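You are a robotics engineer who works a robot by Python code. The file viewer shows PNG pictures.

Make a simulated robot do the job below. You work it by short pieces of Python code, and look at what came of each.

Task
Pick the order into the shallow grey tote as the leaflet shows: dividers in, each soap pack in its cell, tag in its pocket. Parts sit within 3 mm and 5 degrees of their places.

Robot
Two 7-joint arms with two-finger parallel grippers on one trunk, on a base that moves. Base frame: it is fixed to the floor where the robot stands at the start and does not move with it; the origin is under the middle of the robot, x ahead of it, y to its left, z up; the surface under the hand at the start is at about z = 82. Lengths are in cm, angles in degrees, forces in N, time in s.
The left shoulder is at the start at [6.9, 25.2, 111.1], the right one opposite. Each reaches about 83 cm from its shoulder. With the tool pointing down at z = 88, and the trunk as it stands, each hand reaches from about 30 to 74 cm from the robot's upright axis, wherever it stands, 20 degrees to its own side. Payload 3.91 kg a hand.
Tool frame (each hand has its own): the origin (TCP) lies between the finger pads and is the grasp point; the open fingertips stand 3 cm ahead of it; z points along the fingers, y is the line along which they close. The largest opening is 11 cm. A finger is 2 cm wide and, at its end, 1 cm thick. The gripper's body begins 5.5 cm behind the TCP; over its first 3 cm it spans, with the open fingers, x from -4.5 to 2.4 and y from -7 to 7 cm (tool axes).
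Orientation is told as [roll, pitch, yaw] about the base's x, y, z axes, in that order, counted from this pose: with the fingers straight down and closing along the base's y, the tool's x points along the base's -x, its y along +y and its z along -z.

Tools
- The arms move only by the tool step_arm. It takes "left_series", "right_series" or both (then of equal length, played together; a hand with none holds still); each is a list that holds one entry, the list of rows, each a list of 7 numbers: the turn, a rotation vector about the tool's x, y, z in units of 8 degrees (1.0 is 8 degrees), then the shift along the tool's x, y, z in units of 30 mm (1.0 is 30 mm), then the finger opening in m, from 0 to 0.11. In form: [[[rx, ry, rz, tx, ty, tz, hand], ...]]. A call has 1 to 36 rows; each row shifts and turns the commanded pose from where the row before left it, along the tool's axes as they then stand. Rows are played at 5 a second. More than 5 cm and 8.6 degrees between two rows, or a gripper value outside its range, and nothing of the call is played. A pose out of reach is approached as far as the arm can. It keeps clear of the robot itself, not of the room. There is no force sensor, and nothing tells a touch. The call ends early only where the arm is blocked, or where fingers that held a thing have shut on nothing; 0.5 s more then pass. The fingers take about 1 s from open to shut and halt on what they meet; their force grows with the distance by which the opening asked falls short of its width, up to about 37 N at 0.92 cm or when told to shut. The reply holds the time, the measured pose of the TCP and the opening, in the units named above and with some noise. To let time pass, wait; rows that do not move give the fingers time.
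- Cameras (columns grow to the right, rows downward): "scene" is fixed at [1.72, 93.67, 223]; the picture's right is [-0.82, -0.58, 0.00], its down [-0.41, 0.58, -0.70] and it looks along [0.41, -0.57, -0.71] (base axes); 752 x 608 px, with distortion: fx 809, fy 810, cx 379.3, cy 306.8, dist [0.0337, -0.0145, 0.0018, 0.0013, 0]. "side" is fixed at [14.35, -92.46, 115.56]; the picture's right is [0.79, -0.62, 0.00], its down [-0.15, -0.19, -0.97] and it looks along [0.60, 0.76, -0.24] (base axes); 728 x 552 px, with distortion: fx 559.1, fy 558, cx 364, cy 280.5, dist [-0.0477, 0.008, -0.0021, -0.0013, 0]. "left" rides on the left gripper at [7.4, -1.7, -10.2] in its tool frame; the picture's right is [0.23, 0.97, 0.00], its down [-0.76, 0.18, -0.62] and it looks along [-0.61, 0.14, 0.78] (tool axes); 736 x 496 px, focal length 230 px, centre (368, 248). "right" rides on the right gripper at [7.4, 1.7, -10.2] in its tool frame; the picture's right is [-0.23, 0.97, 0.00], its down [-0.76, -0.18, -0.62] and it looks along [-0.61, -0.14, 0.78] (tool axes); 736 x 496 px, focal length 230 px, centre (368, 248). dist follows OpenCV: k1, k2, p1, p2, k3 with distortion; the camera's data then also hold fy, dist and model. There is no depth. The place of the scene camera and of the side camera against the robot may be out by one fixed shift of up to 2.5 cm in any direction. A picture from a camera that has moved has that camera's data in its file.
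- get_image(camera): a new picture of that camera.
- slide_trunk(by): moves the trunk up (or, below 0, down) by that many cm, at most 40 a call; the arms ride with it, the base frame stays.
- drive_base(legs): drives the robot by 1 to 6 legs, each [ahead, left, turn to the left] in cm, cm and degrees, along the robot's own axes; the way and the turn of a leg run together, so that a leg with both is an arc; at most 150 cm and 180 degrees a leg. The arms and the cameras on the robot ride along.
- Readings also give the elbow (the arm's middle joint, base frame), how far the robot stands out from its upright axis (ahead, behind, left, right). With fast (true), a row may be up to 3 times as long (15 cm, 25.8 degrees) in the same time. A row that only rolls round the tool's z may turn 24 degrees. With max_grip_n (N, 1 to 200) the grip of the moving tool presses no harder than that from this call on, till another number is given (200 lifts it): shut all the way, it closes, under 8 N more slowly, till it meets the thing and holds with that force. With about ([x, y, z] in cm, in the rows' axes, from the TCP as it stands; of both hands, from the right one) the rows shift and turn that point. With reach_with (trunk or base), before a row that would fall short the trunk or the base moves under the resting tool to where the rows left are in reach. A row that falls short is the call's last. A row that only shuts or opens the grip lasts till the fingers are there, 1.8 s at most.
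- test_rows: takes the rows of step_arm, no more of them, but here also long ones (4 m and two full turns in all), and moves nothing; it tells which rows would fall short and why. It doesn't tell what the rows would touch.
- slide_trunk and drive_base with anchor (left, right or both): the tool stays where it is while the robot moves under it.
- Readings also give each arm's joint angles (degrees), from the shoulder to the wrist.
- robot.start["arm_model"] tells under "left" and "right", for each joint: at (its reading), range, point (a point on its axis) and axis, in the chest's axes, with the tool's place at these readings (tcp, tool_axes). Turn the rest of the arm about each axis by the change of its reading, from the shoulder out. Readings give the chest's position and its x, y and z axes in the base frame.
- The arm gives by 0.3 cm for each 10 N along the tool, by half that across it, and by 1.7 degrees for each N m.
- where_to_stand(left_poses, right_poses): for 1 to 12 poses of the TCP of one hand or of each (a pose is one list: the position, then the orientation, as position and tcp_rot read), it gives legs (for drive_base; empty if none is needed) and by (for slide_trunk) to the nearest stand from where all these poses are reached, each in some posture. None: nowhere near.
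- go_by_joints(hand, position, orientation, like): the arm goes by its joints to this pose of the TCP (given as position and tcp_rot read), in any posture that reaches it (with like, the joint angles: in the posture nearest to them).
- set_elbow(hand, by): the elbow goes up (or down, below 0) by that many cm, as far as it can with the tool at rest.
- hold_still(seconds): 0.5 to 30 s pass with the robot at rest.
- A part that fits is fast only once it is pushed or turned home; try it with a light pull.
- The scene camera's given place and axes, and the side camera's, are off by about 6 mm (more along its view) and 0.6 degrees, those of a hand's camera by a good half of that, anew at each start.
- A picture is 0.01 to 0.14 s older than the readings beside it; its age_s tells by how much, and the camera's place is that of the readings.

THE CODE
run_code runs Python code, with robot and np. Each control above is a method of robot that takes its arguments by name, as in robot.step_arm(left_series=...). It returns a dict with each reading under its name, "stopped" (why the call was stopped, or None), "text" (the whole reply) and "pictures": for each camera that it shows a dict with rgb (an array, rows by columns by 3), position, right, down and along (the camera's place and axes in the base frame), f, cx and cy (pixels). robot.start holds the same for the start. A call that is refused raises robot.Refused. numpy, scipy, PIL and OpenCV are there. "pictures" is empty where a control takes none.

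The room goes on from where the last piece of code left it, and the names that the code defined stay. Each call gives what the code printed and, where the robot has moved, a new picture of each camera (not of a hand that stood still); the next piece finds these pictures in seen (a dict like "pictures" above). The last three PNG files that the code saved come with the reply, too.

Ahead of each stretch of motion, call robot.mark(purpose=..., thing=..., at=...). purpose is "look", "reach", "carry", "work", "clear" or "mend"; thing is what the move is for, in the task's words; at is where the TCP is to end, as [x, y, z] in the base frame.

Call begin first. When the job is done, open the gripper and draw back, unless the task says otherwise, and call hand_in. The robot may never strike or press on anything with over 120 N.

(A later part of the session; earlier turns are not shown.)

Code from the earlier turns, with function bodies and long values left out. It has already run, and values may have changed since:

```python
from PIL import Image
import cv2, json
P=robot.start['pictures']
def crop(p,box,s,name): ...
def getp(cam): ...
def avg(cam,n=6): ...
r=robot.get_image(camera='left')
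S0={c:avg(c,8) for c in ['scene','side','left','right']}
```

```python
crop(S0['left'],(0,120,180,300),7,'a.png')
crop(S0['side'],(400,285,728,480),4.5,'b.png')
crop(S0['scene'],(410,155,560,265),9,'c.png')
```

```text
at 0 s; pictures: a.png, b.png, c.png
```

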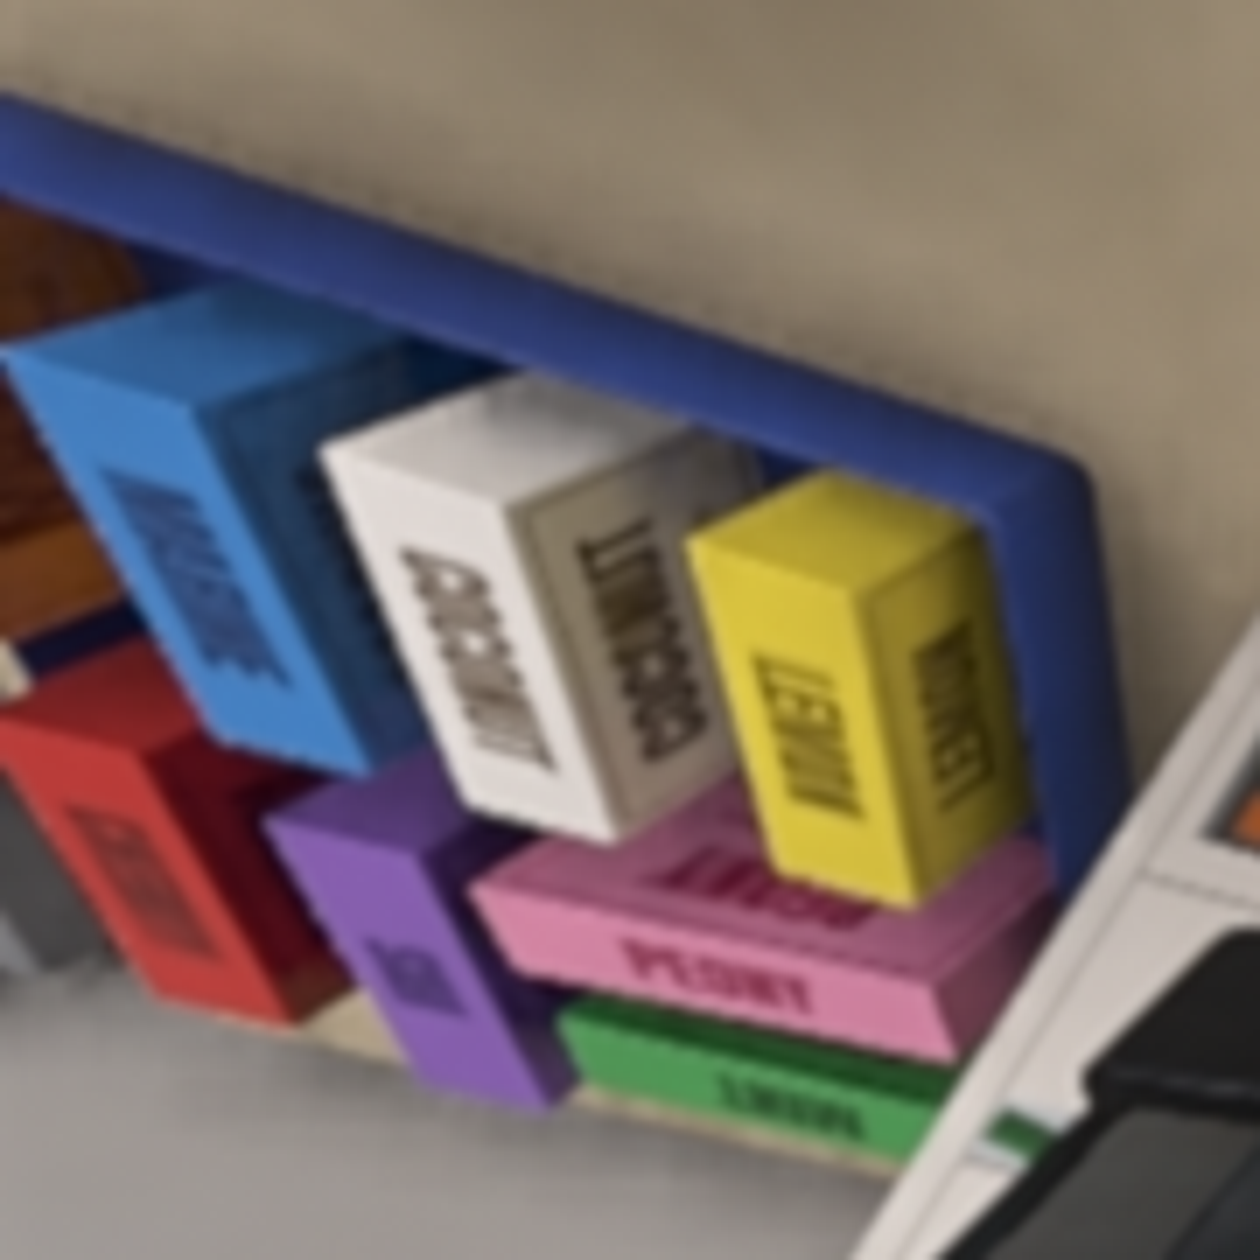

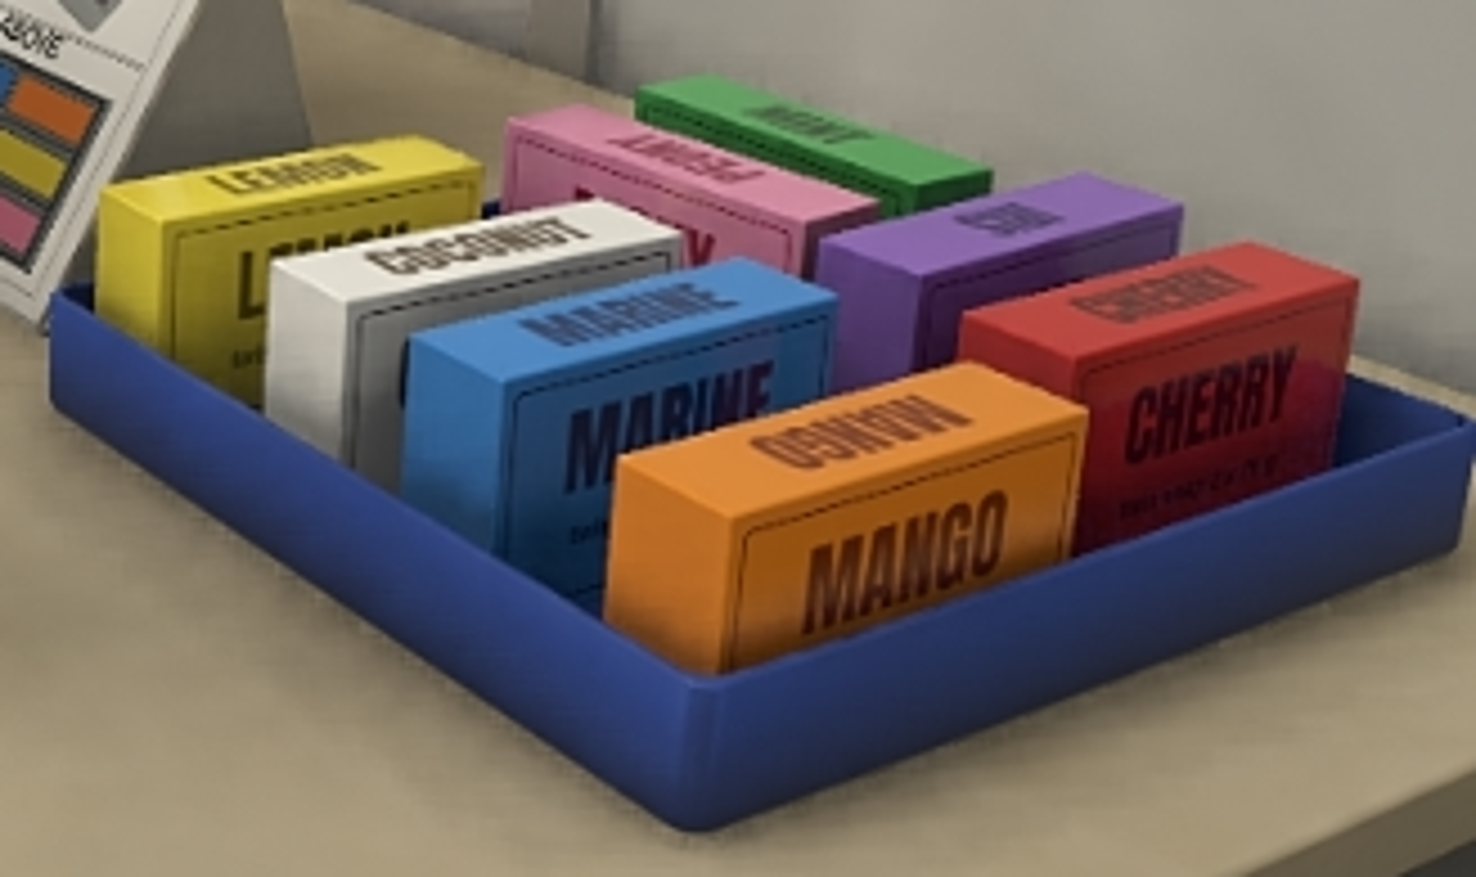

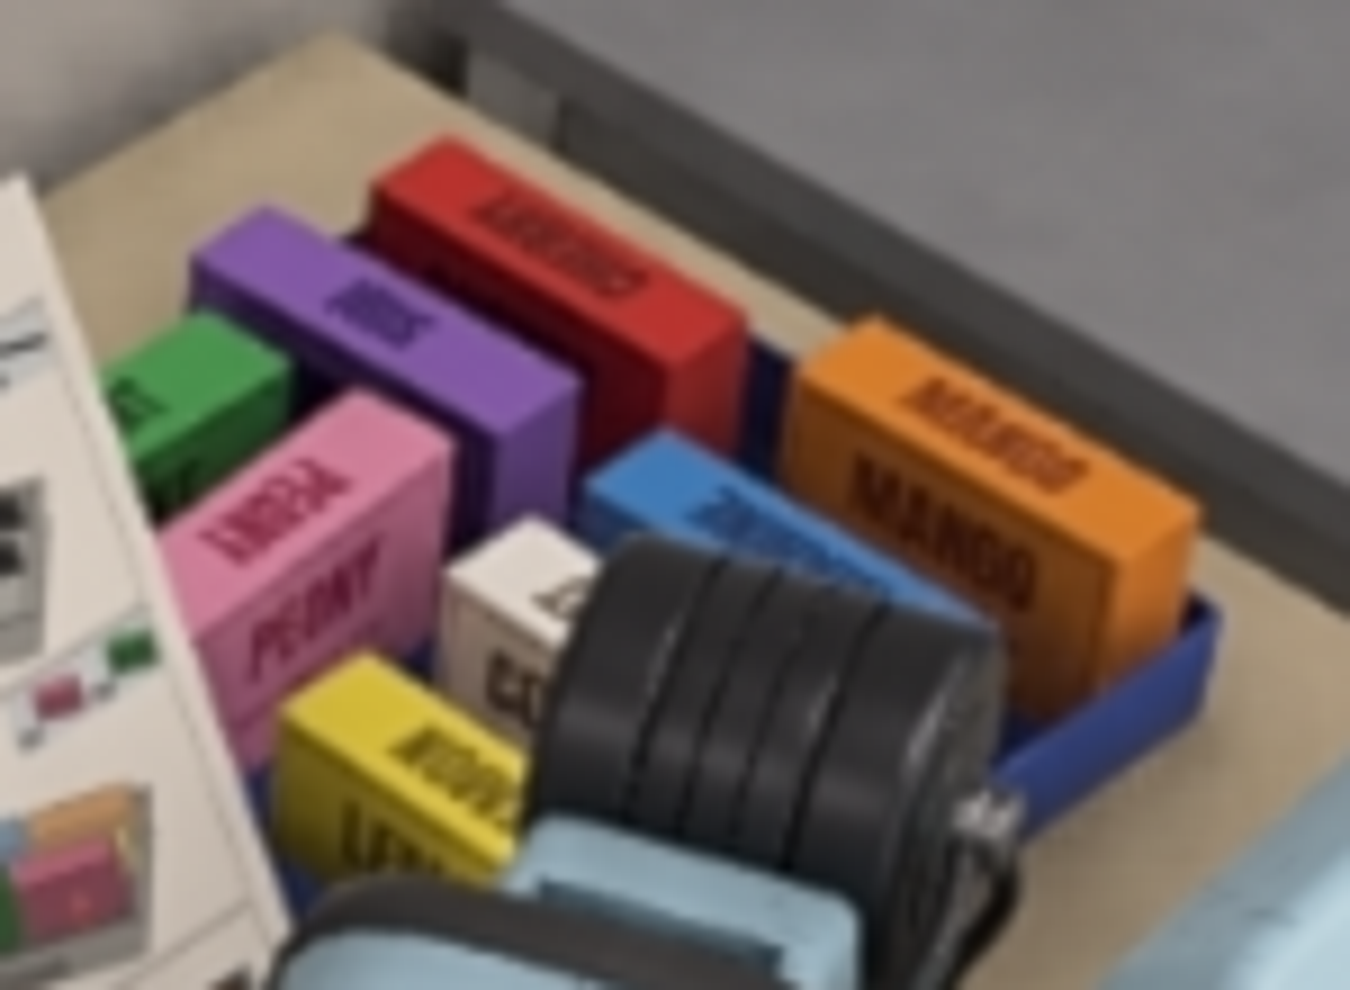

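```python
from scipy.spatial.transform import Rotation as Rot
from scipy.optimize import least_squares
np.set_printoptions(precision=3,suppress=True,linewidth=160)
VIEWS={}; OBS=[]
for c in S0: VIEWS[c+'0']=(c,S0[c])
def addobs(view,org,s,d):
    for k,(X,Y) in d.items():
        OBS[:]=[o for o in OBS if not(o[0]==view and o[1]==k)]
        OBS.append((view,k,np.array([org[0]+X/s,org[1]+Y/s])))
CAL={c:np.zeros(6) for c in ['scene','side','left','right']}
def campose(cam,p,cal=None):
    cal=(cal or CAL)[cam]
    R=np.array([p['right'],p['down'],p['along']]).T
    u,_,vt=np.linalg.svd(R); R=u@vt
    return R@Rot.from_rotvec(np.radians(cal[:3])).as_matrix(), p['position']+R@cal[3:6]
def projRC(R,C,p,X):
    x=(np.atleast_2d(X)-C)@R
    a=x[:,0]/x[:,2]; b=x[:,1]/x[:,2]
    if 'dist' in p:
        k1,k2,p1,p2,k3=p['dist']; r2=a*a+b*b; g=1+k1*r2+k2*r2*r2
        a,b=a*g+2*p1*a*b+p2*(r2+2*a*a), b*g+p1*(r2+2*b*b)+2*p2*a*b
    return np.stack([p['cx']+p['f']*a,p['cy']+p.get('fy',p['f'])*b],1)
def proj(view,X,cal=None):
    cam,p=VIEWS[view]; R,C=campose(cam,p,cal); return projRC(R,C,p,X)
def ray(view,uv):
    cam,p=VIEWS[view]; R,C=campose(cam,p)
    K=np.array([[p['f'],0,p['cx']],[0,p.get('fy',p['f']),p['cy']],[0,0,1]])
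    n=cv2.undistortPoints(np.array(uv,float).reshape(1,1,2),K,p.get('dist',np.zeros(5)))[0,0]
    d=R@np.array([n[0],n[1],1]); return C,d/np.linalg.norm(d)
def onplane(view,uv,val,ax=2):
    C,d=ray(view,uv); return C+d*(val-C[ax])/d[ax]
def tri(l):
    A=np.zeros((3,3));b=np.zeros(3)
    for v,uv in l:
        C,d=ray(v,uv);M=np.eye(3)-np.outer(d,d);A+=M;b+=M@C
    return np.linalg.solve(A,b)
addobs('side0',(175,235),7,dict(sFR=(554,821),sFL=(258,484),sBR=(1309,691),fBL=(850,472),L2tl=(466,106),L2tr=(686,246),L1tl=(331,119),L1tr=(528,262),Stl=(226,161),Str=(331,243),Ttl=(103,163),Ttr=(146,198)))
addobs('scene0',(195,385),8,dict(L2tl=(115,714),L2tr=(950,113),L2br=(960,213),L1tl=(238,848),L1tr=(1077,226),L1br=(1086,324),Stl=(549,848),Str=(1046,466),Sbr=(1055,563),Ttl=(820,835),Ttr=(1047,661)))
addobs('scene0',(330,300),7,dict(sBL=(127,512),sFR=(1166,348)))
addobs('left0',(200,110),7,dict(sFR=(186,126),sFL=(1232,573),fBL=(1003,938)))
addobs('right0',(440,145),5,dict(sFR=(203,134),sFL=(1145,104),sBR=(85,567),fBL=(765,505),L1br=(1188,377),L2br=(1088,484),L2tr=(1198,549),L1tr=(1318,442),rR=(1414,306)))
addobs('left0',(370,200),8,dict(L1br=(227,355),L1tr=(238,437),L2br=(152,463),L2tr=(160,547),Sbr=(462,294),rR=(428,348)))
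# packs: n/f = near/far (x), l/r = +y/-y
addobs('left0',(0,120),7,dict(lem_nr=(688,540),lem_nl=(853,597),lem_fl=(915,908),lem_fr=(778,872),coc_nr=(322,450),coc_nl=(503,508),coc_fl=(612,840),coc_fr=(468,803),mar_nl=(190,408),mar_fl=(362,775),mar_fr=(215,737),che_nl=(140,758),che_fl=(293,1022),che_fr=(160,995),iri_nr=(266,822),iri_nl=(412,855),iri_fl=(545,1107),iri_fr=(420,1090),peo_nr=(470,888),peo_nl=(930,985),peo_fl=(955,1060),peo_fr=(515,970),min_nr=(556,1020),min_fr=(590,1085)))
addobs('side0',(400,285),4.5,dict(lem_nl=(100,188),lem_nr=(162,222),lem_fr=(484,163),lem_fl=(415,135),coc_nl=(272,260),coc_nr=(345,302),coc_fr=(682,232),coc_fl=(603,199),mar_nl=(412,332),mar_nr=(500,381),mar_fr=(838,294),mar_fl=(742,256),man_nl=(618,457),man_nr=(730,518),man_fr=(1088,408),man_fl=(975,361),che_nl=(962,312),che_nr=(1075,357),che_fr=(1359,277),che_fl=(1250,240),iri_nl=(820,238),iri_nr=(920,276),iri_fr=(1184,205),iri_fl=(1085,171),peo_nl=(506,120),peo_nr=(805,217),peo_fr=(879,201),peo_fl=(583,103),min_nl=(636,88),min_nr=(915,183),min_fr=(992,170),min_fl=(715,73)))
addobs('scene0',(410,155),9,dict(che_fl=(372,186),che_fr=(447,135),che_nr=(748,318),che_nl=(672,365),iri_fl=(190,258),iri_fr=(268,204),iri_nr=(582,382),iri_nl=(502,432),man_fl=(792,367),man_fr=(872,315),man_nr=(1201,510),man_nl=(1122,562),mar_fl=(585,482),mar_fr=(667,428),coc_fl=(445,570),coc_fr=(527,518),lem_fl=(280,708),lem_fr=(360,653),peo_fr=(357,388),peo_nr=(453,442),min_fr=(200,310),min_nr=(293,362)))
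PT={}
def BA(verbose=True):
    names=sorted({o[1] for o in OBS if sum(q[1]==o[1] for q in OBS)>=2})
    obs=[o for o in OBS if o[1] in names]
    cams=list(CAL)
    X0=np.array([tri([(o[0],o[2]) for o in obs if o[1]==n]) for n in names])
    vs=sorted({o[0] for o in obs})
    by={v:([names.index(o[1]) for o in obs if o[0]==v],np.array([o[2] for o in obs if o[0]==v])) for v in vs}
    def res(x,raw=False):
        cal={c:x[6*i:6*i+6] for i,c in enumerate(cams)}; sh=x[24:27]; X=x[27:].reshape(-1,3)
        rr={v:proj(v,X[by[v][0]],cal)-by[v][1] for v in vs}
        if raw: return rr
        r=[q.ravel()/0.4 for q in rr.values()]
        for c in cams:
            if c in('scene','side'):
                p=S0[c];R=np.array([p['right'],p['down'],p['along']])
                r+= [cal[c][:3]/0.4,(cal[c][3:]-R@sh)/np.array([.4,.4,.7])]
            else: r+=[cal[c][:3]/0.25,cal[c][3:]/0.22]
        r.append(sh/1.2)
        return np.concatenate(r)
    x0=np.concatenate([np.concatenate([CAL[c] for c in cams]),np.zeros(3),X0.ravel()])
    s=least_squares(res,x0,loss='soft_l1',f_scale=2)
    for i,c in enumerate(cams): CAL[c]=s.x[6*i:6*i+6]
    for n,X in zip(names,s.x[27:].reshape(-1,3)): PT[n]=X
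    rr=res(s.x,True)
    print(CAL,s.x[24:27])
    for v in vs:
        e=np.linalg.norm(rr[v],axis=1); print(v,'rms',np.sqrt(np.mean(e**2)).round(2),[(names[i],q.round(1)) for i,q,ee in zip(by[v][0],rr[v],e) if ee>1])
    if verbose:
        for n in names: print(n,PT[n])
BA()
ps=[getp('left') for _ in range(5)]
for p in ps: print(p['position'],p['along'])
```

```text
{'scene': array([-0.235,  0.109,  0.104, -0.029,  0.811,  1.365]), 'side': array([ 0.128, -0.05 ,  0.264,  0.371,  1.373,  0.159]), 'left': array([-0.346, -0.125,  0.013, -0.008,  0.089, -0.164]), 'right': array([ 0.201, -0.116, -0.282,  0.026, -0.075,  0.117])} [ 0.196 -0.262 -1.357]
left0 rms 0.37 []
right0 rms 0.24 []
scene0 rms 0.27 []
side0 rms 0.24 []
L1br [68.554 16.506 82.304]
L1tl [73.651 42.512 86.65 ]
L1tr [68.521 16.502 86.574]
L2br [73.509 15.54  82.272]
L2tl [78.621 41.487 86.672]
L2tr [73.482 15.511 86.487]
Sbr [64.622 22.853 82.382]
Stl [67.685 38.209 86.495]
Str [64.685 22.838 86.593]
Ttl [62.012 34.801 87.746]
Ttr [60.649 27.906 87.78 ]
che_fl [ 89.048 -64.503  89.117]
che_fr [ 88.393 -67.819  89.132]
che_nl [ 77.3   -61.902  89.124]
che_nr [ 76.614 -65.379  89.083]
coc_fl [ 77.686 -50.062  89.152]
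coc_fr [ 76.932 -53.38   89.194]
coc_nl [ 65.889 -47.244  89.137]
coc_nr [ 65.004 -50.75   89.156]
fBL [71.85   3.184 82.186]
iri_fl [ 91.568 -58.324  89.176]
iri_fr [ 91.03  -61.741  89.173]
iri_nl [ 79.62  -56.248  89.167]
iri_nr [ 79.046 -59.717  89.135]
lem_fl [ 78.412 -42.164  89.167]
lem_fr [ 77.719 -45.553  89.208]
lem_nl [ 66.649 -39.423  89.129]
lem_nr [ 65.785 -42.958  89.15 ]
man_fl [ 74.284 -63.887  89.134]
man_fr [ 73.481 -67.258  89.182]
man_nl [ 62.255 -61.465  89.129]
man_nr [ 61.536 -64.93   89.081]
mar_fl [ 76.389 -55.73   89.241]
mar_fr [ 75.8   -59.102  89.216]
mar_nl [ 64.591 -53.376  89.156]
min_fr [ 89.837 -56.192  89.118]
min_nr [ 86.318 -55.492  89.251]
peo_fl [ 85.675 -43.547  89.172]
peo_fr [ 84.082 -55.585  89.207]
peo_nl [ 82.071 -43.044  89.147]
peo_nr [ 80.607 -55.121  89.264]
rR [66.905 22.656 82.319]
sBR [ 67.588 -24.447  83.787]
sFL [55.433  7.399 83.805]
sFR [ 49.895 -20.907  83.739]
[ 35.66   1.14 127.89] [ 0.606  0.143 -0.783]
[ 35.66   1.14 127.89] [ 0.606  0.143 -0.783]
[ 35.66   1.14 127.89] [ 0.606  0.143 -0.783]
[ 35.66   1.14 127.89] [ 0.606  0.143 -0.783]
[ 35.66   1.14 127.89] [ 0.606  0.143 -0.783]
at 0 s; pictures: none, as the robot has not moved
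```

```python
TH=np.radians(-11.15)
RT=np.array([[np.cos(TH),-np.sin(TH),0],[np.sin(TH),np.cos(TH),0],[0,0,1]])
def W(u,v,z): return RT@np.array([u,v,z],float)
def T(X): return np.asarray(X)@RT
for uv in [(153,108),(450,96),(735,84)]: print('edge right',T(onplane('right0',uv,82)))
for uv in [(57,390),(272,603),(447,158),(560,358)]: print('edge scene',T(onplane('scene0',uv,82)))
lf={'tl':[('scene0',(260+60/6,165+562/6)),('side0',(300+410/6,160+60/6))],'tr':[('scene0',(260+915/6,165+56/6)),('side0',(300+1166/6,160+130/6))]}
for k in lf: print(k,T(tri(lf[k])))
print('bl',T(onplane('scene0',(260+380/6,165+1285/6),82.2)),'br',T(onplane('side0',(300+650/6,160+1185/6),82.2)))
for n in PT: print(n,T(PT[n]))
def pose(u,v,z,yaw): return list(map(float,W(u,v,z)))+[0,0,yaw-11.15]
for kw in [dict(left_poses=[pose(69,42.7,88,90),pose(59,42.7,88,90),pose(62,3.5,88,0),pose(64.6,3.5,88,90),pose(54,42.7,90,90)]),
           dict(right_poses=[pose(97.2,-31.7,90,90),pose(97.2,-31.7,100,90),pose(95,-41.5,90,0),pose(79,-50,90,0),pose(57,10,90,90),pose(57,-3,90,90),pose(67,10,90,90)]),
           dict(right_poses=[pose(97.2,-31.7,90,90)]),
           dict(right_poses=[pose(79,-50,90,0),pose(67,10,90,90)])]:
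    try: print(robot.where_to_stand(**kw)['text'])
    except Exception as e: print('ERR',e)
crop(S0['scene'],(400,300,752,608),4,'a.png')
crop(S0['side'],(0,0,420,552),2.2,'b.png')
```

```text
edge right [ 42.924 -58.856  82.   ]
edge right [ 42.872 -17.099  82.   ]
edge right [42.771 20.647 82.   ]
edge scene [112.716  66.081  82.   ]
edge scene [42.656 62.036 82.   ]
edge scene [112.705 -58.767  82.   ]
edge scene [ 42.378 -20.626  82.   ]
tl [ 89.515  22.304 108.331]
tr [ 89.563 -19.826 108.277]
bl [74.612 22.301 82.2  ] br [ 74.396 -19.98   82.2  ]
L1br [64.068 29.451 82.304]
L1tl [64.04  55.952 86.65 ]
L1tr [64.037 29.441 86.574]
L2br [69.117 29.462 82.272]
L2tl [69.114 55.907 86.672]
L2tr [69.095 29.428 86.487]
Sbr [58.982 34.918 82.382]
Stl [59.019 50.576 86.495]
Str [59.048 34.916 86.593]
Ttl [54.112 46.136 87.746]
Ttr [54.108 39.108 87.78 ]
che_fl [ 99.841 -46.066  89.117]
che_fr [ 99.84  -49.446  89.132]
che_nl [ 87.811 -45.785  89.124]
che_nr [ 87.811 -49.33   89.083]
coc_fl [ 85.9   -34.095  89.152]
coc_fr [ 85.803 -37.495  89.194]
coc_nl [ 73.781 -33.611  89.137]
coc_nr [ 73.591 -37.222  89.156]
fBL [69.879 17.018 82.186]
iri_fl [101.118 -39.515  89.176]
iri_fr [101.251 -42.972  89.173]
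iri_nl [ 88.994 -39.79   89.167]
iri_nr [ 89.102 -43.304  89.135]
lem_fl [ 85.086 -26.205  89.167]
lem_fr [ 85.061 -29.664  89.208]
lem_nl [ 73.015 -25.791  89.129]
lem_nr [ 72.85  -29.426  89.15 ]
man_fl [ 85.237 -48.316  89.134]
man_fr [ 85.1   -51.779  89.182]
man_nl [ 72.966 -48.266  89.129]
man_nr [ 72.93  -51.805  89.081]
mar_fl [ 85.724 -39.906  89.241]
mar_fr [ 85.799 -43.328  89.216]
mar_nl [ 73.693 -39.878  89.156]
min_fr [ 99.008 -37.759  89.118]
min_nr [ 95.419 -37.752  89.251]
peo_fl [ 92.479 -26.158  89.172]
peo_fr [ 93.244 -38.276  89.207]
peo_nl [ 88.846 -26.361  89.147]
peo_nr [ 89.745 -38.493  89.264]
rR [61.261 35.166 82.319]
sBR [ 71.04  -10.916  83.787]
sFL [52.955 17.979 83.805]
sFR [ 52.996 -10.864  83.739]
legs: [[22.5, 0.0, 0.0]]
by: 0.0
legs: [[37.5, -15.0, 0.0]]
by: 10.0
legs: [[30.0, -7.5, 0.0], [0.0, 0.0, 15.0]]
by: 0.0
legs: [[22.5, -7.5, 0.0]]
by: 0.0
at 0 s; pictures: scene, side, a.png, b.png
```

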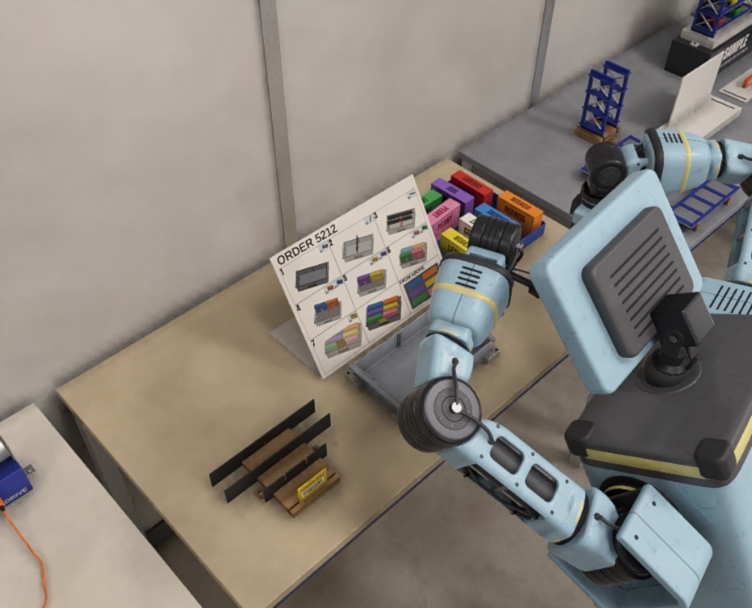

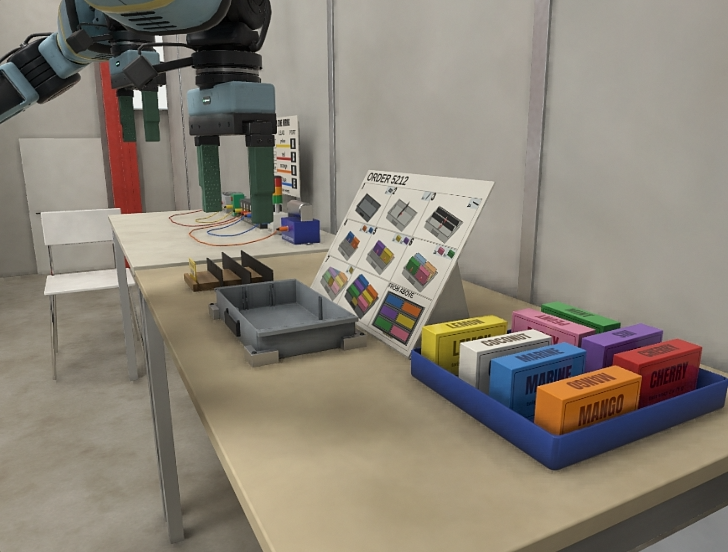

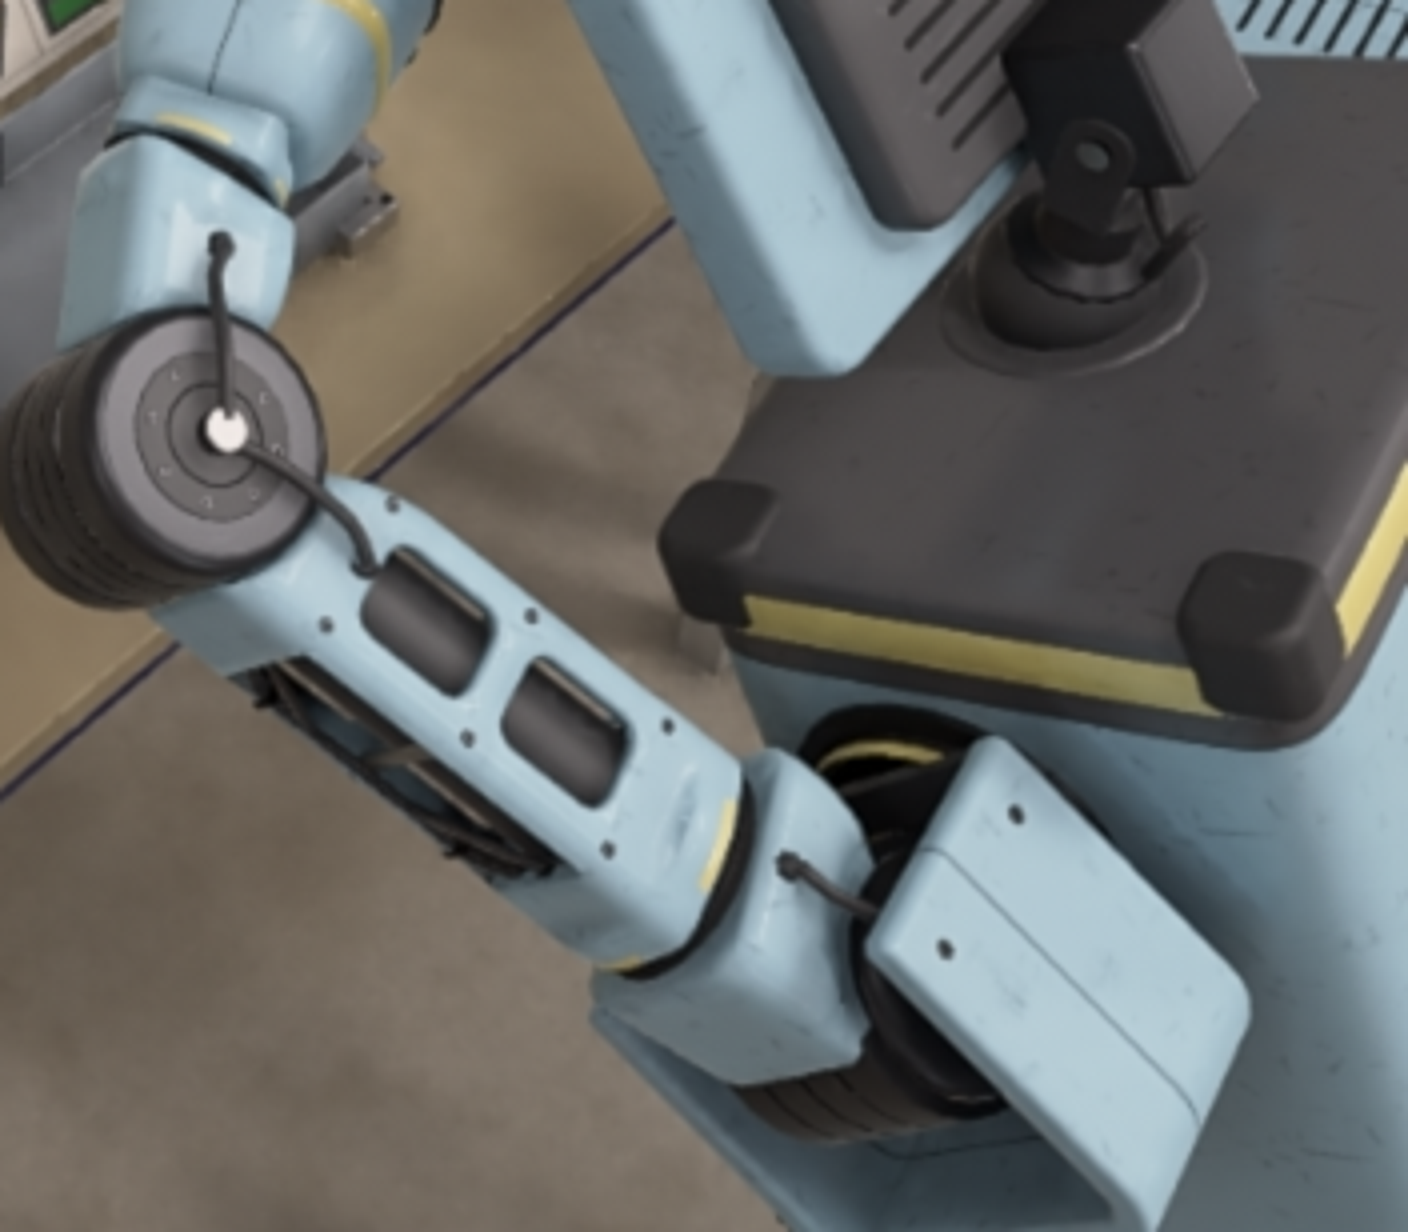

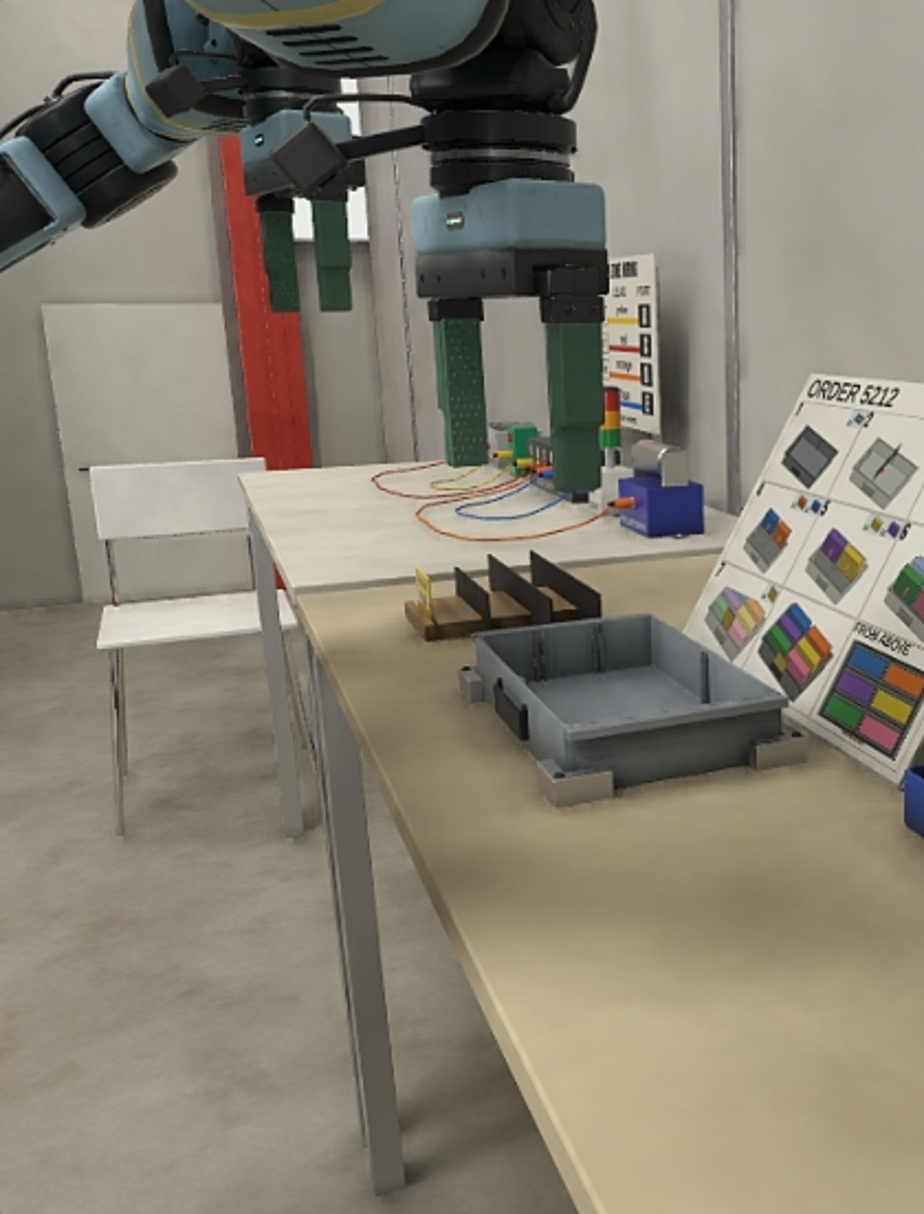

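```python
AM=robot.start['arm_model']
def fk(h,q):
    m=AM[h]; R=np.eye(3); t=np.zeros(3); pts=[];axs=[]
    for i in range(7):
        p=np.array(m['point'][i]);a=np.array(m['axis'][i]);a=a/np.linalg.norm(a)
        pts.append(R@p+t);axs.append(R@a)
        Ri=Rot.from_rotvec(a*np.radians(q[i]-m['at'][i])).as_matrix()
        t=t+R@(p-Ri@p);R=R@Ri
    A=np.array(m['tool_axes']).T;u,_,vt=np.linalg.svd(A)
    return R@np.array(m['tcp'])+t,R@(u@vt),np.array(pts),np.array(axs)
R0=np.diag([-1.,1,-1])
def Rrpy(rpy): return Rot.from_euler('xyz',rpy,degrees=True).as_matrix()@R0
def rpyR(R): return Rot.from_matrix(R@R0).as_euler('xyz',degrees=True)
st=robot.start
CR=np.array(st['chest axes']).T; CP=np.array(st['chest position'])
for h in ['left','right']:
    p,R,pts,_=fk(h,st[h+'_joint angles']); print(CR@p+CP,rpyR(CR@R),CR@pts[3]+CP)
def ik(h,p,R,q0):
    rg=np.array(AM[h]['range']);mid=rg.mean(1);hw=(rg[:,1]-rg[:,0])/2
    q=np.array(q0,float)
    for it in range(80):
        pp,RR,pts,ax=fk(h,q)
        e=np.r_[p-pp,20*Rot.from_matrix(R@RR.T).as_rotvec()]
        J=np.vstack([np.cross(ax,pp-pts).T,20*ax.T])
        Ji=J.T@np.linalg.inv(J@J.T+1e-0*np.eye(6))
        g=-((q-mid)/hw)**5*0.1
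        n=np.linalg.svd(J)[2][-1]
        dq=Ji@e+n*(n@g)
        dq*=min(1,0.2/np.abs(dq).max())
        q=np.clip(q+np.degrees(dq),rg[:,0],rg[:,1])
    return q,np.linalg.norm(e),np.min(hw-abs(q-mid)),pts
def stand(bu,bv,hd,dz=0):
    B=Rot.from_euler('z',hd,degrees=True).as_matrix();cp=W(bu,bv,dz)+B@CP;cr=B@CR
    print('stand',bu,bv,hd,dz,W(bu,bv,0))
    for h,L in [('left',[(59,42.7,88,90),(69,42.7,88,90),(62,3.5,88,0),(64.6,3.5,88,90),(59.4,3.5,88,90),(54,42.7,90,90),(53.5,3.5,90,90)]),('right',[(79,-50,90,0),(95,-41.5,90,0),(97.2,-31.7,99,90),(67.3,10,90,90),(56.7,10,90,90),(56.7,-3,90,90),(56.7,-3,100,90)])]:
        q=st[h+'_joint angles']
        for (u,v,z,y) in L:
            q,e,mg,pts=ik(h,cr.T@(W(u,v,z)-cp),cr.T@Rrpy([0,0,y-11.15]),q)
            print(' ',h,(u,v,z,y),q.round(0),round(e,2),'margin',round(mg),'elbow',T(cr@pts[3]+cp).round(0),'wrist(chest)',pts[5].round(0))
stand(14,5,0); stand(24,-2,0); stand(20,-8,15)
print(T(onplane('side0',(176,541),0)),T(onplane('scene0',(577,467),0)),T(onplane('right0',(308,90),0)),T(onplane('right0',(585,78),0)))
```

```text
[ 43.055   2.771 117.775] [-0.022 -0.065  0.071] [ 34.974  31.279 128.076]
[ 40.275 -36.997 109.792] [ 0.018 -0.005  0.026] [ 13.59  -52.516 129.271]
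stand 14 5 0 0 [14.703  2.198  0.   ]
  left (59, 42.7, 88, 90) [116.  52. -94. 102. -93.  85. -51.] 0.0 margin 30 elbow [ 33.  59. 110.] wrist(chest) [43. 28. 18.]
  left (69, 42.7, 88, 90) [117.  37. -94.  74. -90.  84. -63.] 0.0 margin 31 elbow [ 40.  54. 110.] wrist(chest) [52. 26. 23.]
  left (62, 3.5, 88, 0) [ 119.   -5.  -97.   77.  -88.   83. -109.] 0.0 margin 18 elbow [ 49.  31. 111.] wrist(chest) [ 39. -11.  16.]
  left (64.6, 3.5, 88, 90) [118.  -8. -97.  69. -88.  83. -24.] 0.0 margin 15 elbow [ 49.  30. 111.] wrist(chest) [ 41. -11.  17.]
  left (59.4, 3.5, 88, 90) [120.  -4. -98.  84. -88.  82. -14.] 0.0 margin 19 elbow [ 49.  32. 111.] wrist(chest) [ 37. -10.  14.]
  left (54, 42.7, 90, 90) [117.  60. -92. 114. -92.  87. -47.] 0.0 margin 28 elbow [ 30.  61. 110.] wrist(chest) [38. 29. 17.]
  left (53.5, 3.5, 90, 90) [123.  -1. -98.  98. -87.  82.  -3.] 0.0 margin 22 elbow [ 49.  34. 113.] wrist(chest) [31. -9. 13.]
  right (79, -50, 90, 0) [-46. 122.  47.  41. 119. -77. -12.] 0.0 margin 20 elbow [ 50. -41. 114.] wrist(chest) [ 44. -66.  20.]
  right (95, -41.5, 90, 0) [-59. 143.  53.  18. 127. -74. -12.] 7.39 margin 4 elbow [ 57. -29. 109.] wrist(chest) [ 52. -58.  24.]
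  right (97.2, -31.7, 99, 90) [-50. 143.  57.  19. 121. -82. -91.] 11.83 margin 4 elbow [ 57. -28. 113.] wrist(chest) [ 48. -57.  31.]
  right (67.3, 10, 90, 90) [-54. 147.  76.  91.  97. -79.  -8.] 12.44 margin 0 elbow [ 57. -28. 114.] wrist(chest) [ 45. -17.  22.]
  right (56.7, 10, 90, 90) [-52. 147.  76. 111.  94. -77.  11.] 9.9 margin 0 elbow [ 57. -28. 115.] wrist(chest) [ 37. -12.  17.]
  right (56.7, -3, 90, 90) [-39. 142.  60. 125.  96. -68.   2.] 0.0 margin 5 elbow [ 55. -32. 120.] wrist(chest) [ 32. -16.  14.]
  right (56.7, -3, 100, 90) [-28. 140.  67. 124. 111. -77.  -3.] 0.0 margin 7 elbow [ 52. -33. 125.] wrist(chest) [ 28. -16.  23.]
stand 24 -2 0 0 [23.16  -6.603  0.   ]
  left (59, 42.7, 88, 90) [110.  74. -87. 118. -95.  86. -57.] 0.0 margin 26 elbow [ 32.  57. 109.] wrist(chest) [36. 37. 14.]
  left (69, 42.7, 88, 90) [114.  58. -90.  96. -93.  86. -63.] 0.0 margin 29 elbow [ 40.  54. 109.] wrist(chest) [44. 35. 19.]
  left (62, 3.5, 88, 0) [121.  11. -99. 110. -91.  81. -92.] 0.0 margin 34 elbow [ 58.  34. 112.] wrist(chest) [32. -2. 12.]
  left (64.6, 3.5, 88, 90) [121.  10. -99. 104. -90.  81.  -7.] 0.0 margin 33 elbow [ 58.  33. 112.] wrist(chest) [34. -2. 13.]
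  left (59.4, 3.5, 88, 90) [ 121.   11. -100.  115.  -92.   81.    2.] 0.0 margin 29 elbow [ 58.  34. 112.] wrist(chest) [29. -1. 10.]
  left (54, 42.7, 90, 90) [108.  82. -83. 127. -93.  88. -56.] 0.0 margin 17 elbow [ 27.  57. 110.] wrist(chest) [30. 38. 13.]
  left (53.5, 3.5, 90, 90) [124.  11. -98. 126. -90.  81.  14.] 0.0 margin 18 elbow [ 58.  34. 114.] wrist(chest) [23. -0.  9.]
  right (79, -50, 90, 0) [ -7. 106.  18.  89. 104. -72.  15.] 0.0 margin 41 elbow [ 50. -55. 118.] wrist(chest) [ 36. -58.  16.]
  right (95, -41.5, 90, 0) [-50. 136.  55.  44. 116. -78.   5.] 0.0 margin 11 elbow [ 65. -42. 114.] wrist(chest) [ 51. -52.  25.]
  right (97.2, -31.7, 99, 90) [-46. 146.  65.  39. 110. -89. -77.] 0.0 margin 1 elbow [ 67. -36. 117.] wrist(chest) [ 51. -43.  35.]
  right (67.3, 10, 90, 90) [-55. 147.  79. 103.  94. -79.  13.] 18.56 margin 0 elbow [ 67. -35. 114.] wrist(chest) [ 40. -13.  19.]
  right (56.7, 10, 90, 90) [-55. 147.  81. 119.  91. -79.  34.] 19.34 margin 0 elbow [ 67. -35. 114.] wrist(chest) [ 33. -11.  15.]
  right (56.7, -3, 90, 90) [-49. 147.  74. 134.  91. -75.  29.] 4.71 margin 0 elbow [ 67. -35. 117.] wrist(chest) [ 27. -11.  12.]
  right (56.7, -3, 100, 90) [-33. 147.  80. 132. 111. -76.  22.] 3.53 margin 0 elbow [ 64. -36. 124.] wrist(chest) [ 21. -10.  20.]
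stand 20 -8 15 0 [ 18.075 -11.717   0.   ]
  left (59, 42.7, 88, 90) [117.  45. -94.  86. -91.  84. -74.] 0.0 margin 31 elbow [ 29.  48. 110.] wrist(chest) [48. 28. 21.]
  left (69, 42.7, 88, 90) [117.  25. -94.  54. -89.  85. -87.] 0.0 margin 30 elbow [ 38.  42. 110.] wrist(chest) [56. 24. 25.]
  left (62, 3.5, 88, 0) [ 120.    0.  -98.   91.  -89.   82. -116.] 0.0 margin 23 elbow [ 46.  30. 111.] wrist(chest) [35. -8. 14.]
  left (64.6, 3.5, 88, 90) [120.  -2. -98.  84. -88.  82. -30.] 0.0 margin 21 elbow [ 47.  28. 111.] wrist(chest) [38. -9. 15.]
  left (59.4, 3.5, 88, 90) [121.   2. -99.  98. -89.  81. -21.] 0.0 margin 25 elbow [ 46.  31. 112.] wrist(chest) [33. -7. 13.]
  left (54, 42.7, 90, 90) [118.  53. -93.  98. -91.  87. -71.] 0.0 margin 28 elbow [ 24.  50. 111.] wrist(chest) [43. 31. 20.]
  left (53.5, 3.5, 90, 90) [124.   6. -98. 112. -88.  81. -11.] 0.0 margin 29 elbow [ 45.  33. 114.] wrist(chest) [28. -4. 12.]
  right (79, -50, 90, 0) [ 55. 106. -45.  96. 103. -71.  20.] 0.0 margin 41 elbow [ 51. -57. 118.] wrist(chest) [ 27. -64.  11.]
  right (95, -41.5, 90, 0) [100.  65. -62.  56.  77. -95.  15.] 0.0 margin 20 elbow [ 65. -46. 107.] wrist(chest) [ 43. -63.  20.]
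  right (97.2, -31.7, 99, 90) [123.  54. -84.  50.  86. -99. -68.] 0.0 margin 16 elbow [ 68. -41. 113.] wrist(chest) [ 44. -55.  31.]
  right (67.3, 10, 90, 90) [119.  19. -93.  94.  90. -87.  10.] 0.0 margin 28 elbow [ 70. -21. 111.] wrist(chest) [41. -5. 19.]
  right (56.7, 10, 90, 90) [121.  15. -95. 108.  90. -85.  30.] 0.0 margin 30 elbow [ 69. -18. 112.] wrist(chest) [33.  0. 15.]
  right (56.7, -3, 90, 90) [120.  36. -96. 132.  87. -86.  32.] 0.0 margin 12 elbow [ 71. -30. 112.] wrist(chest) [ 28. -12.  12.]
  right (56.7, -3, 100, 90) [132.  36. -88. 130. 105. -91.  31.] 0.0 margin 14 elbow [ 70. -31. 118.] wrist(chest) [ 23. -12.  21.]
[45.447 61.726  0.   ] [ 44.968 -53.894   0.   ] [ 46.547 -54.526   0.   ] [46.239 62.027 -0.   ]
at 0 s; pictures: none, as the robot has not moved
```

```python
def stand2(bu,bv,hd,dz=0):
    B=Rot.from_euler('z',hd,degrees=True).as_matrix();cp=W(bu,bv,dz)+B@CP;cr=B@CR
    out=[]
    for h,q,L in [('left',[118,40,-94,90,-90,85,-60],[(69,42.7,88,90),(62,3.5,88,0),(53.5,3.5,90,90)]),('right',[118,40,-94,90,90,-85,0],[(79,-50,90,0),(95,-41.5,99,0),(97.2,-31.7,99,90),(56.7,10,90,90),(56.7,-3,90,90)])]:
        for (u,v,z,y) in L:
            q,e,mg,pts=ik(h,cr.T@(W(u,v,z)-cp),cr.T@Rrpy([0,0,y-11.15]),q)
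            out.append((int(q[1]),int(q[3]),round(mg)) if e<.1 else 'X')
    print(bu,bv,hd,out)
for s in [(24,-2,0),(24,-8,0),(25,-12,0),(22,-6,8),(22,-10,8),(21,-8,12),(20,-6,15),(18,-6,20)]: stand2(*s)
```

```text
24 -2 0 [(58, 96, 29), (10, 109, 34), (10, 125, 18), (82, 88, 27), (46, 41, 16), (35, 39, 17), (4, 110, 27), (26, 133, 11)]
24 -8 0 [(60, 88, 29), (21, 115, 28), (22, 132, 11), (79, 96, 26), (44, 49, 17), (31, 41, 18), (-5, 97, 18), (15, 123, 20)]
25 -12 0 [(63, 85, 29), (28, 120, 23), (31, 137, 6), (78, 102, 26), (44, 56, 18), (30, 46, 18), (-12, 89, 11), (8, 117, 26)]
22 -6 8 [(42, 76, 30), (7, 101, 30), (10, 120, 24), (92, 94, 29), (56, 51, 16), (45, 47, 17), (7, 107, 31), (29, 131, 12)]
22 -10 8 [(43, 70, 30), (13, 104, 34), (17, 123, 20), (89, 99, 29), (54, 55, 16), (42, 48, 17), (1, 98, 25), (22, 124, 19)]
21 -8 12 [(33, 64, 30), (4, 96, 28), (9, 116, 28), (96, 96, 31), (61, 54, 15), (50, 50, 17), (10, 106, 30), (31, 130, 13)]
20 -6 15 [(24, 58, 30), (-2, 89, 20), (2, 109, 26), (101, 93, 34), (65, 51, 14), (55, 49, 16), (17, 112, 30), (39, 135, 9)]
18 -6 20 [(7, 34, 29), (-11, 77, 12), (-3, 100, 19), (106, 90, 36), (69, 47, 13), (60, 46, 15), (25, 115, 29), (48, 137, 7)]
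at 0 s; pictures: none, as the robot has not moved
```

```python
from scipy.spatial.transform import Slerp
from scipy.ndimage import gaussian_filter1d
LAST=dict(robot.start); LOG=[dict(robot.start)]
CMD={h:[np.array(st[h+'_position'],float),Rrpy(st[h+'_tcp_rot']),11.0] for h in ['left','right']}
def RY(yaw): return Rrpy([0,0,yaw-11.15])
def note(r,show=True):
    global LAST
    LAST={**LAST,**r}; LOG.append(r)
    if show:
        print('t',r.get('time_s'),'stopped',r['stopped'])
        for h in ['left','right']:
            if h+'_position' in r and (show is True or show==h):
                print(' ',h,'T',T(r[h+'_position']),'rot',np.array(r[h+'_tcp_rot'])+[0,0,11.15],'w',r[h+'_width'],'q',r[h+'_joint angles'])
    return r
def plan(h,wps,v=3.6,w=7.0,rad=3.0,acc=1.2,vend=None):
    # wps: list of (pos, R or None, opening cm or None); rounded corners, eased speed
    P=[CMD[h][0]];Rs=[CMD[h][1]];G=[CMD[h][2]]
    for p,R,g in wps:
        P.append(np.array(p,float));Rs.append(Rs[-1] if R is None else R);G.append(G[-1] if g is None else g)
    P=np.array(P);RR=Rot.from_matrix(np.array(Rs))
    d=[max(np.linalg.norm(P[i+1]-P[i]),np.degrees((RR[i].inv()*RR[i+1]).magnitude())*v/w,1e-3) for i in range(len(P)-1)]
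    s=np.r_[0,np.cumsum(d)];L=s[-1]
    def pos(x):
        for i in range(1,len(P)-1):
            r=min(rad[i-1] if np.ndim(rad) else rad,d[i-1]*(.5 if i>1 else .95),d[i]*(.5 if i<len(P)-2 else .95))
            if abs(x-s[i])<r:
                a=P[i]+(P[i-1]-P[i])*r/d[i-1];b=P[i]+(P[i+1]-P[i])*r/d[i];t=(x-s[i]+r)/(2*r)
                return (1-t)**2*a+2*t*(1-t)*P[i]+t*t*b
        return np.array([np.interp(x,s,P[:,k]) for k in range(3)])
    xs=np.linspace(0,L,2001);xm=(xs[1:]+xs[:-1])/2
    vv=np.minimum(v,np.minimum(np.sqrt(2*acc*xm),np.sqrt(2*(vend or acc)*(L-xm))))
    tt=np.r_[0,np.cumsum(np.diff(xs)/vv)];n=max(1,int(np.ceil(tt[-1])))
    X=np.interp(np.linspace(0,tt[-1],n+1)[1:],tt,xs);X[-1]=L
    sl=Slerp(s,RR)
    return [(pos(x),sl(min(x,L)).as_matrix(),float(np.interp(x,s,G))) for x in X]
def rowsof(h,poses):
    p0,Ra=CMD[h][0],CMD[h][1];rows=[]
    for p,R,g in poses:
        rows.append([float(x) for x in np.r_[np.degrees(Rot.from_matrix(Ra.T@R).as_rotvec())/8,Ra.T@(p-p0)/3,g/100]]);p0,Ra=p,R
    return rows
def test(h,poses):
    r=robot.test_rows(**{h+'_series':[rowsof(h,poses)]}); print(len(poses),'rows:',r['text']); return r
def play(h,poses,**kw):
    r=robot.step_arm(**{h+'_series':[rowsof(h,poses)]},**kw)
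    CMD[h]=[poses[-1][0].copy(),poses[-1][1].copy(),poses[-1][2]]
    note(r,h)
    print('  err',T(np.array(r[h+'_position'])-CMD[h][0]),np.degrees(T(Rot.from_matrix(Rrpy(r[h+'_tcp_rot'])@CMD[h][1].T).as_rotvec())))
    if r['stopped']: print(r['text']); raise RuntimeError('stopped')
    return r
def mark(purpose,thing,at): robot.mark(purpose=purpose,thing=thing,at=[float(x) for x in at])
ps=plan('left',[([51.9,36.7,104],Rrpy([0,0,70.85]),4.0)])
r=test('left',ps); print(r.keys())
```

```text
14 rows: every row is in reach
dict_keys(['stopped', 'text', 'every row is in reach', 'pictures'])
at 0 s; pictures: scene, side
```

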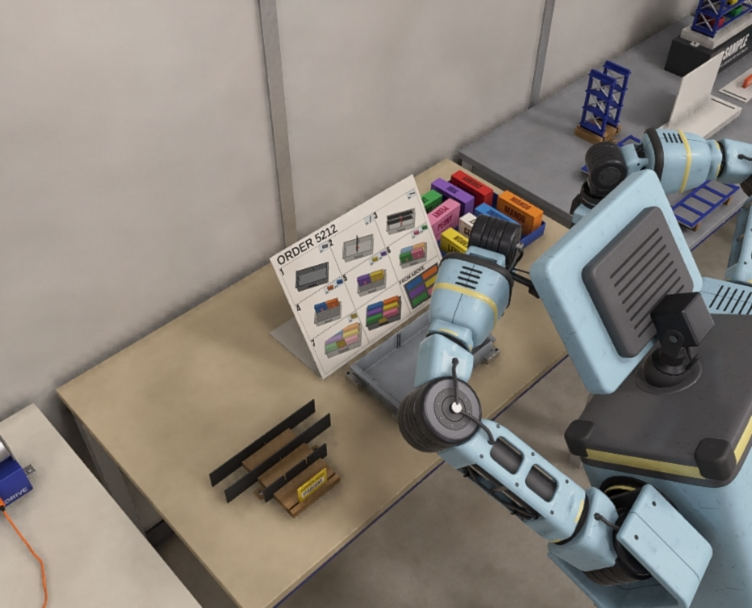

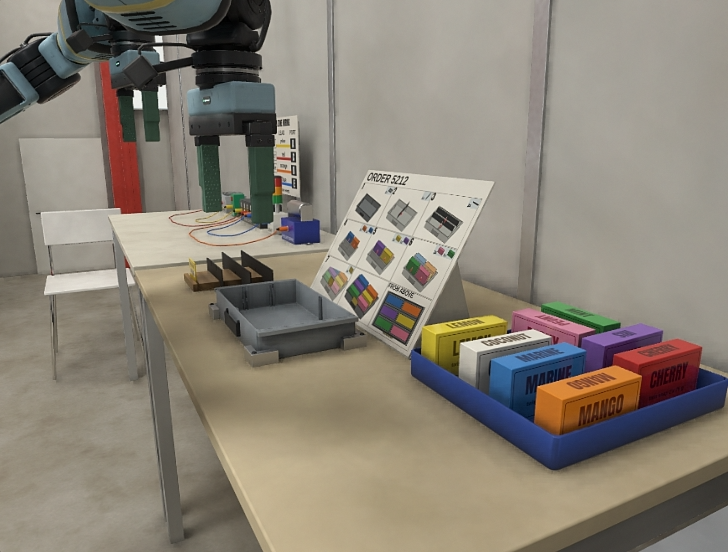

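```python
mark('reach','short divider',ps[-1][0])
r=play('left',ps); print(r['text'])
NV=[0]
def snap(cams,n=4):
    NV[0]+=1
    for c in cams:
        p=avg(c,n); VIEWS[c+str(NV[0])]=(c,p)
        if c in CMD:
            p['cmd']=[CMD[c][0].copy(),CMD[c][1].copy(),CMD[c][2]]
            Rm=Rrpy(LAST[c+'_tcp_rot']);pm=np.array(LAST[c+'_position']);p['meas']=(pm,Rm,LAST[c+'_width'])
            print(c,'cam in meas tool',Rm.T@(p['position']-pm),Rm.T@p['along'],'in cmd tool',CMD[c][1].T@(p['position']-CMD[c][0]),CMD[c][1].T@p['along'])
    print('views',NV[0])
snap(['scene','side','left','right'])
```

```text
t 3.3 stopped None
  left T [ 43.733  46.036 103.95 ] rot [ 0.2   0.   82.25] w 4.1 q [141.0, 58.5, -100.2, 94.4, -77.9, 98.0, -73.2]
  err [-0.09  -0.008 -0.05 ] [0.027 0.198 0.25 ]
time_s: 3.3
left_position: [51.81, 36.71, 103.95]
left_tcp_rot: [0.2, 0.0, 71.1]
left_width: 4.1
left_joint angles: [141.0, 58.5, -100.2, 94.4, -77.9, 98.0, -73.2]
left_elbow: [25.61, 52.16, 118.21]
right_position: [40.29, -36.95, 109.75]
right_tcp_rot: [0.0, 0.0, -0.1]
right_width: 10.96
right_joint angles: [16.4, 122.8, 26.2, 114.8, 123.5, -86.0, 34.8]
right_elbow: [13.7, -52.57, 129.39]
left joints allow a turn about the tool's z of: [100.0, -250.0]
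trunk travel left (down, up): [-37.6, 13.9]
robot x, y, heading: [-0.03, 0.33, 0.2]
stands out: [57.9, 29.9, 59.1, 60.6]
chest position: [5.06, -0.07, 112.15]
chest axes: [[0.8754, 0.0, -0.4834], [0.0, 1.0, 0.0001], [0.4834, -0.0001, 0.8754]]
left cam in meas tool [  7.313  -1.697 -10.246] [-0.607  0.141  0.782] in cmd tool [  7.326  -1.676 -10.19 ] [-0.607  0.146  0.781]
right cam in meas tool [  7.263   1.687 -10.23 ] [-0.607 -0.139  0.782] in cmd tool [  7.263   1.677 -10.23 ] [-0.607 -0.139  0.782]
views 1
at 3 s; pictures: scene, left, side
```

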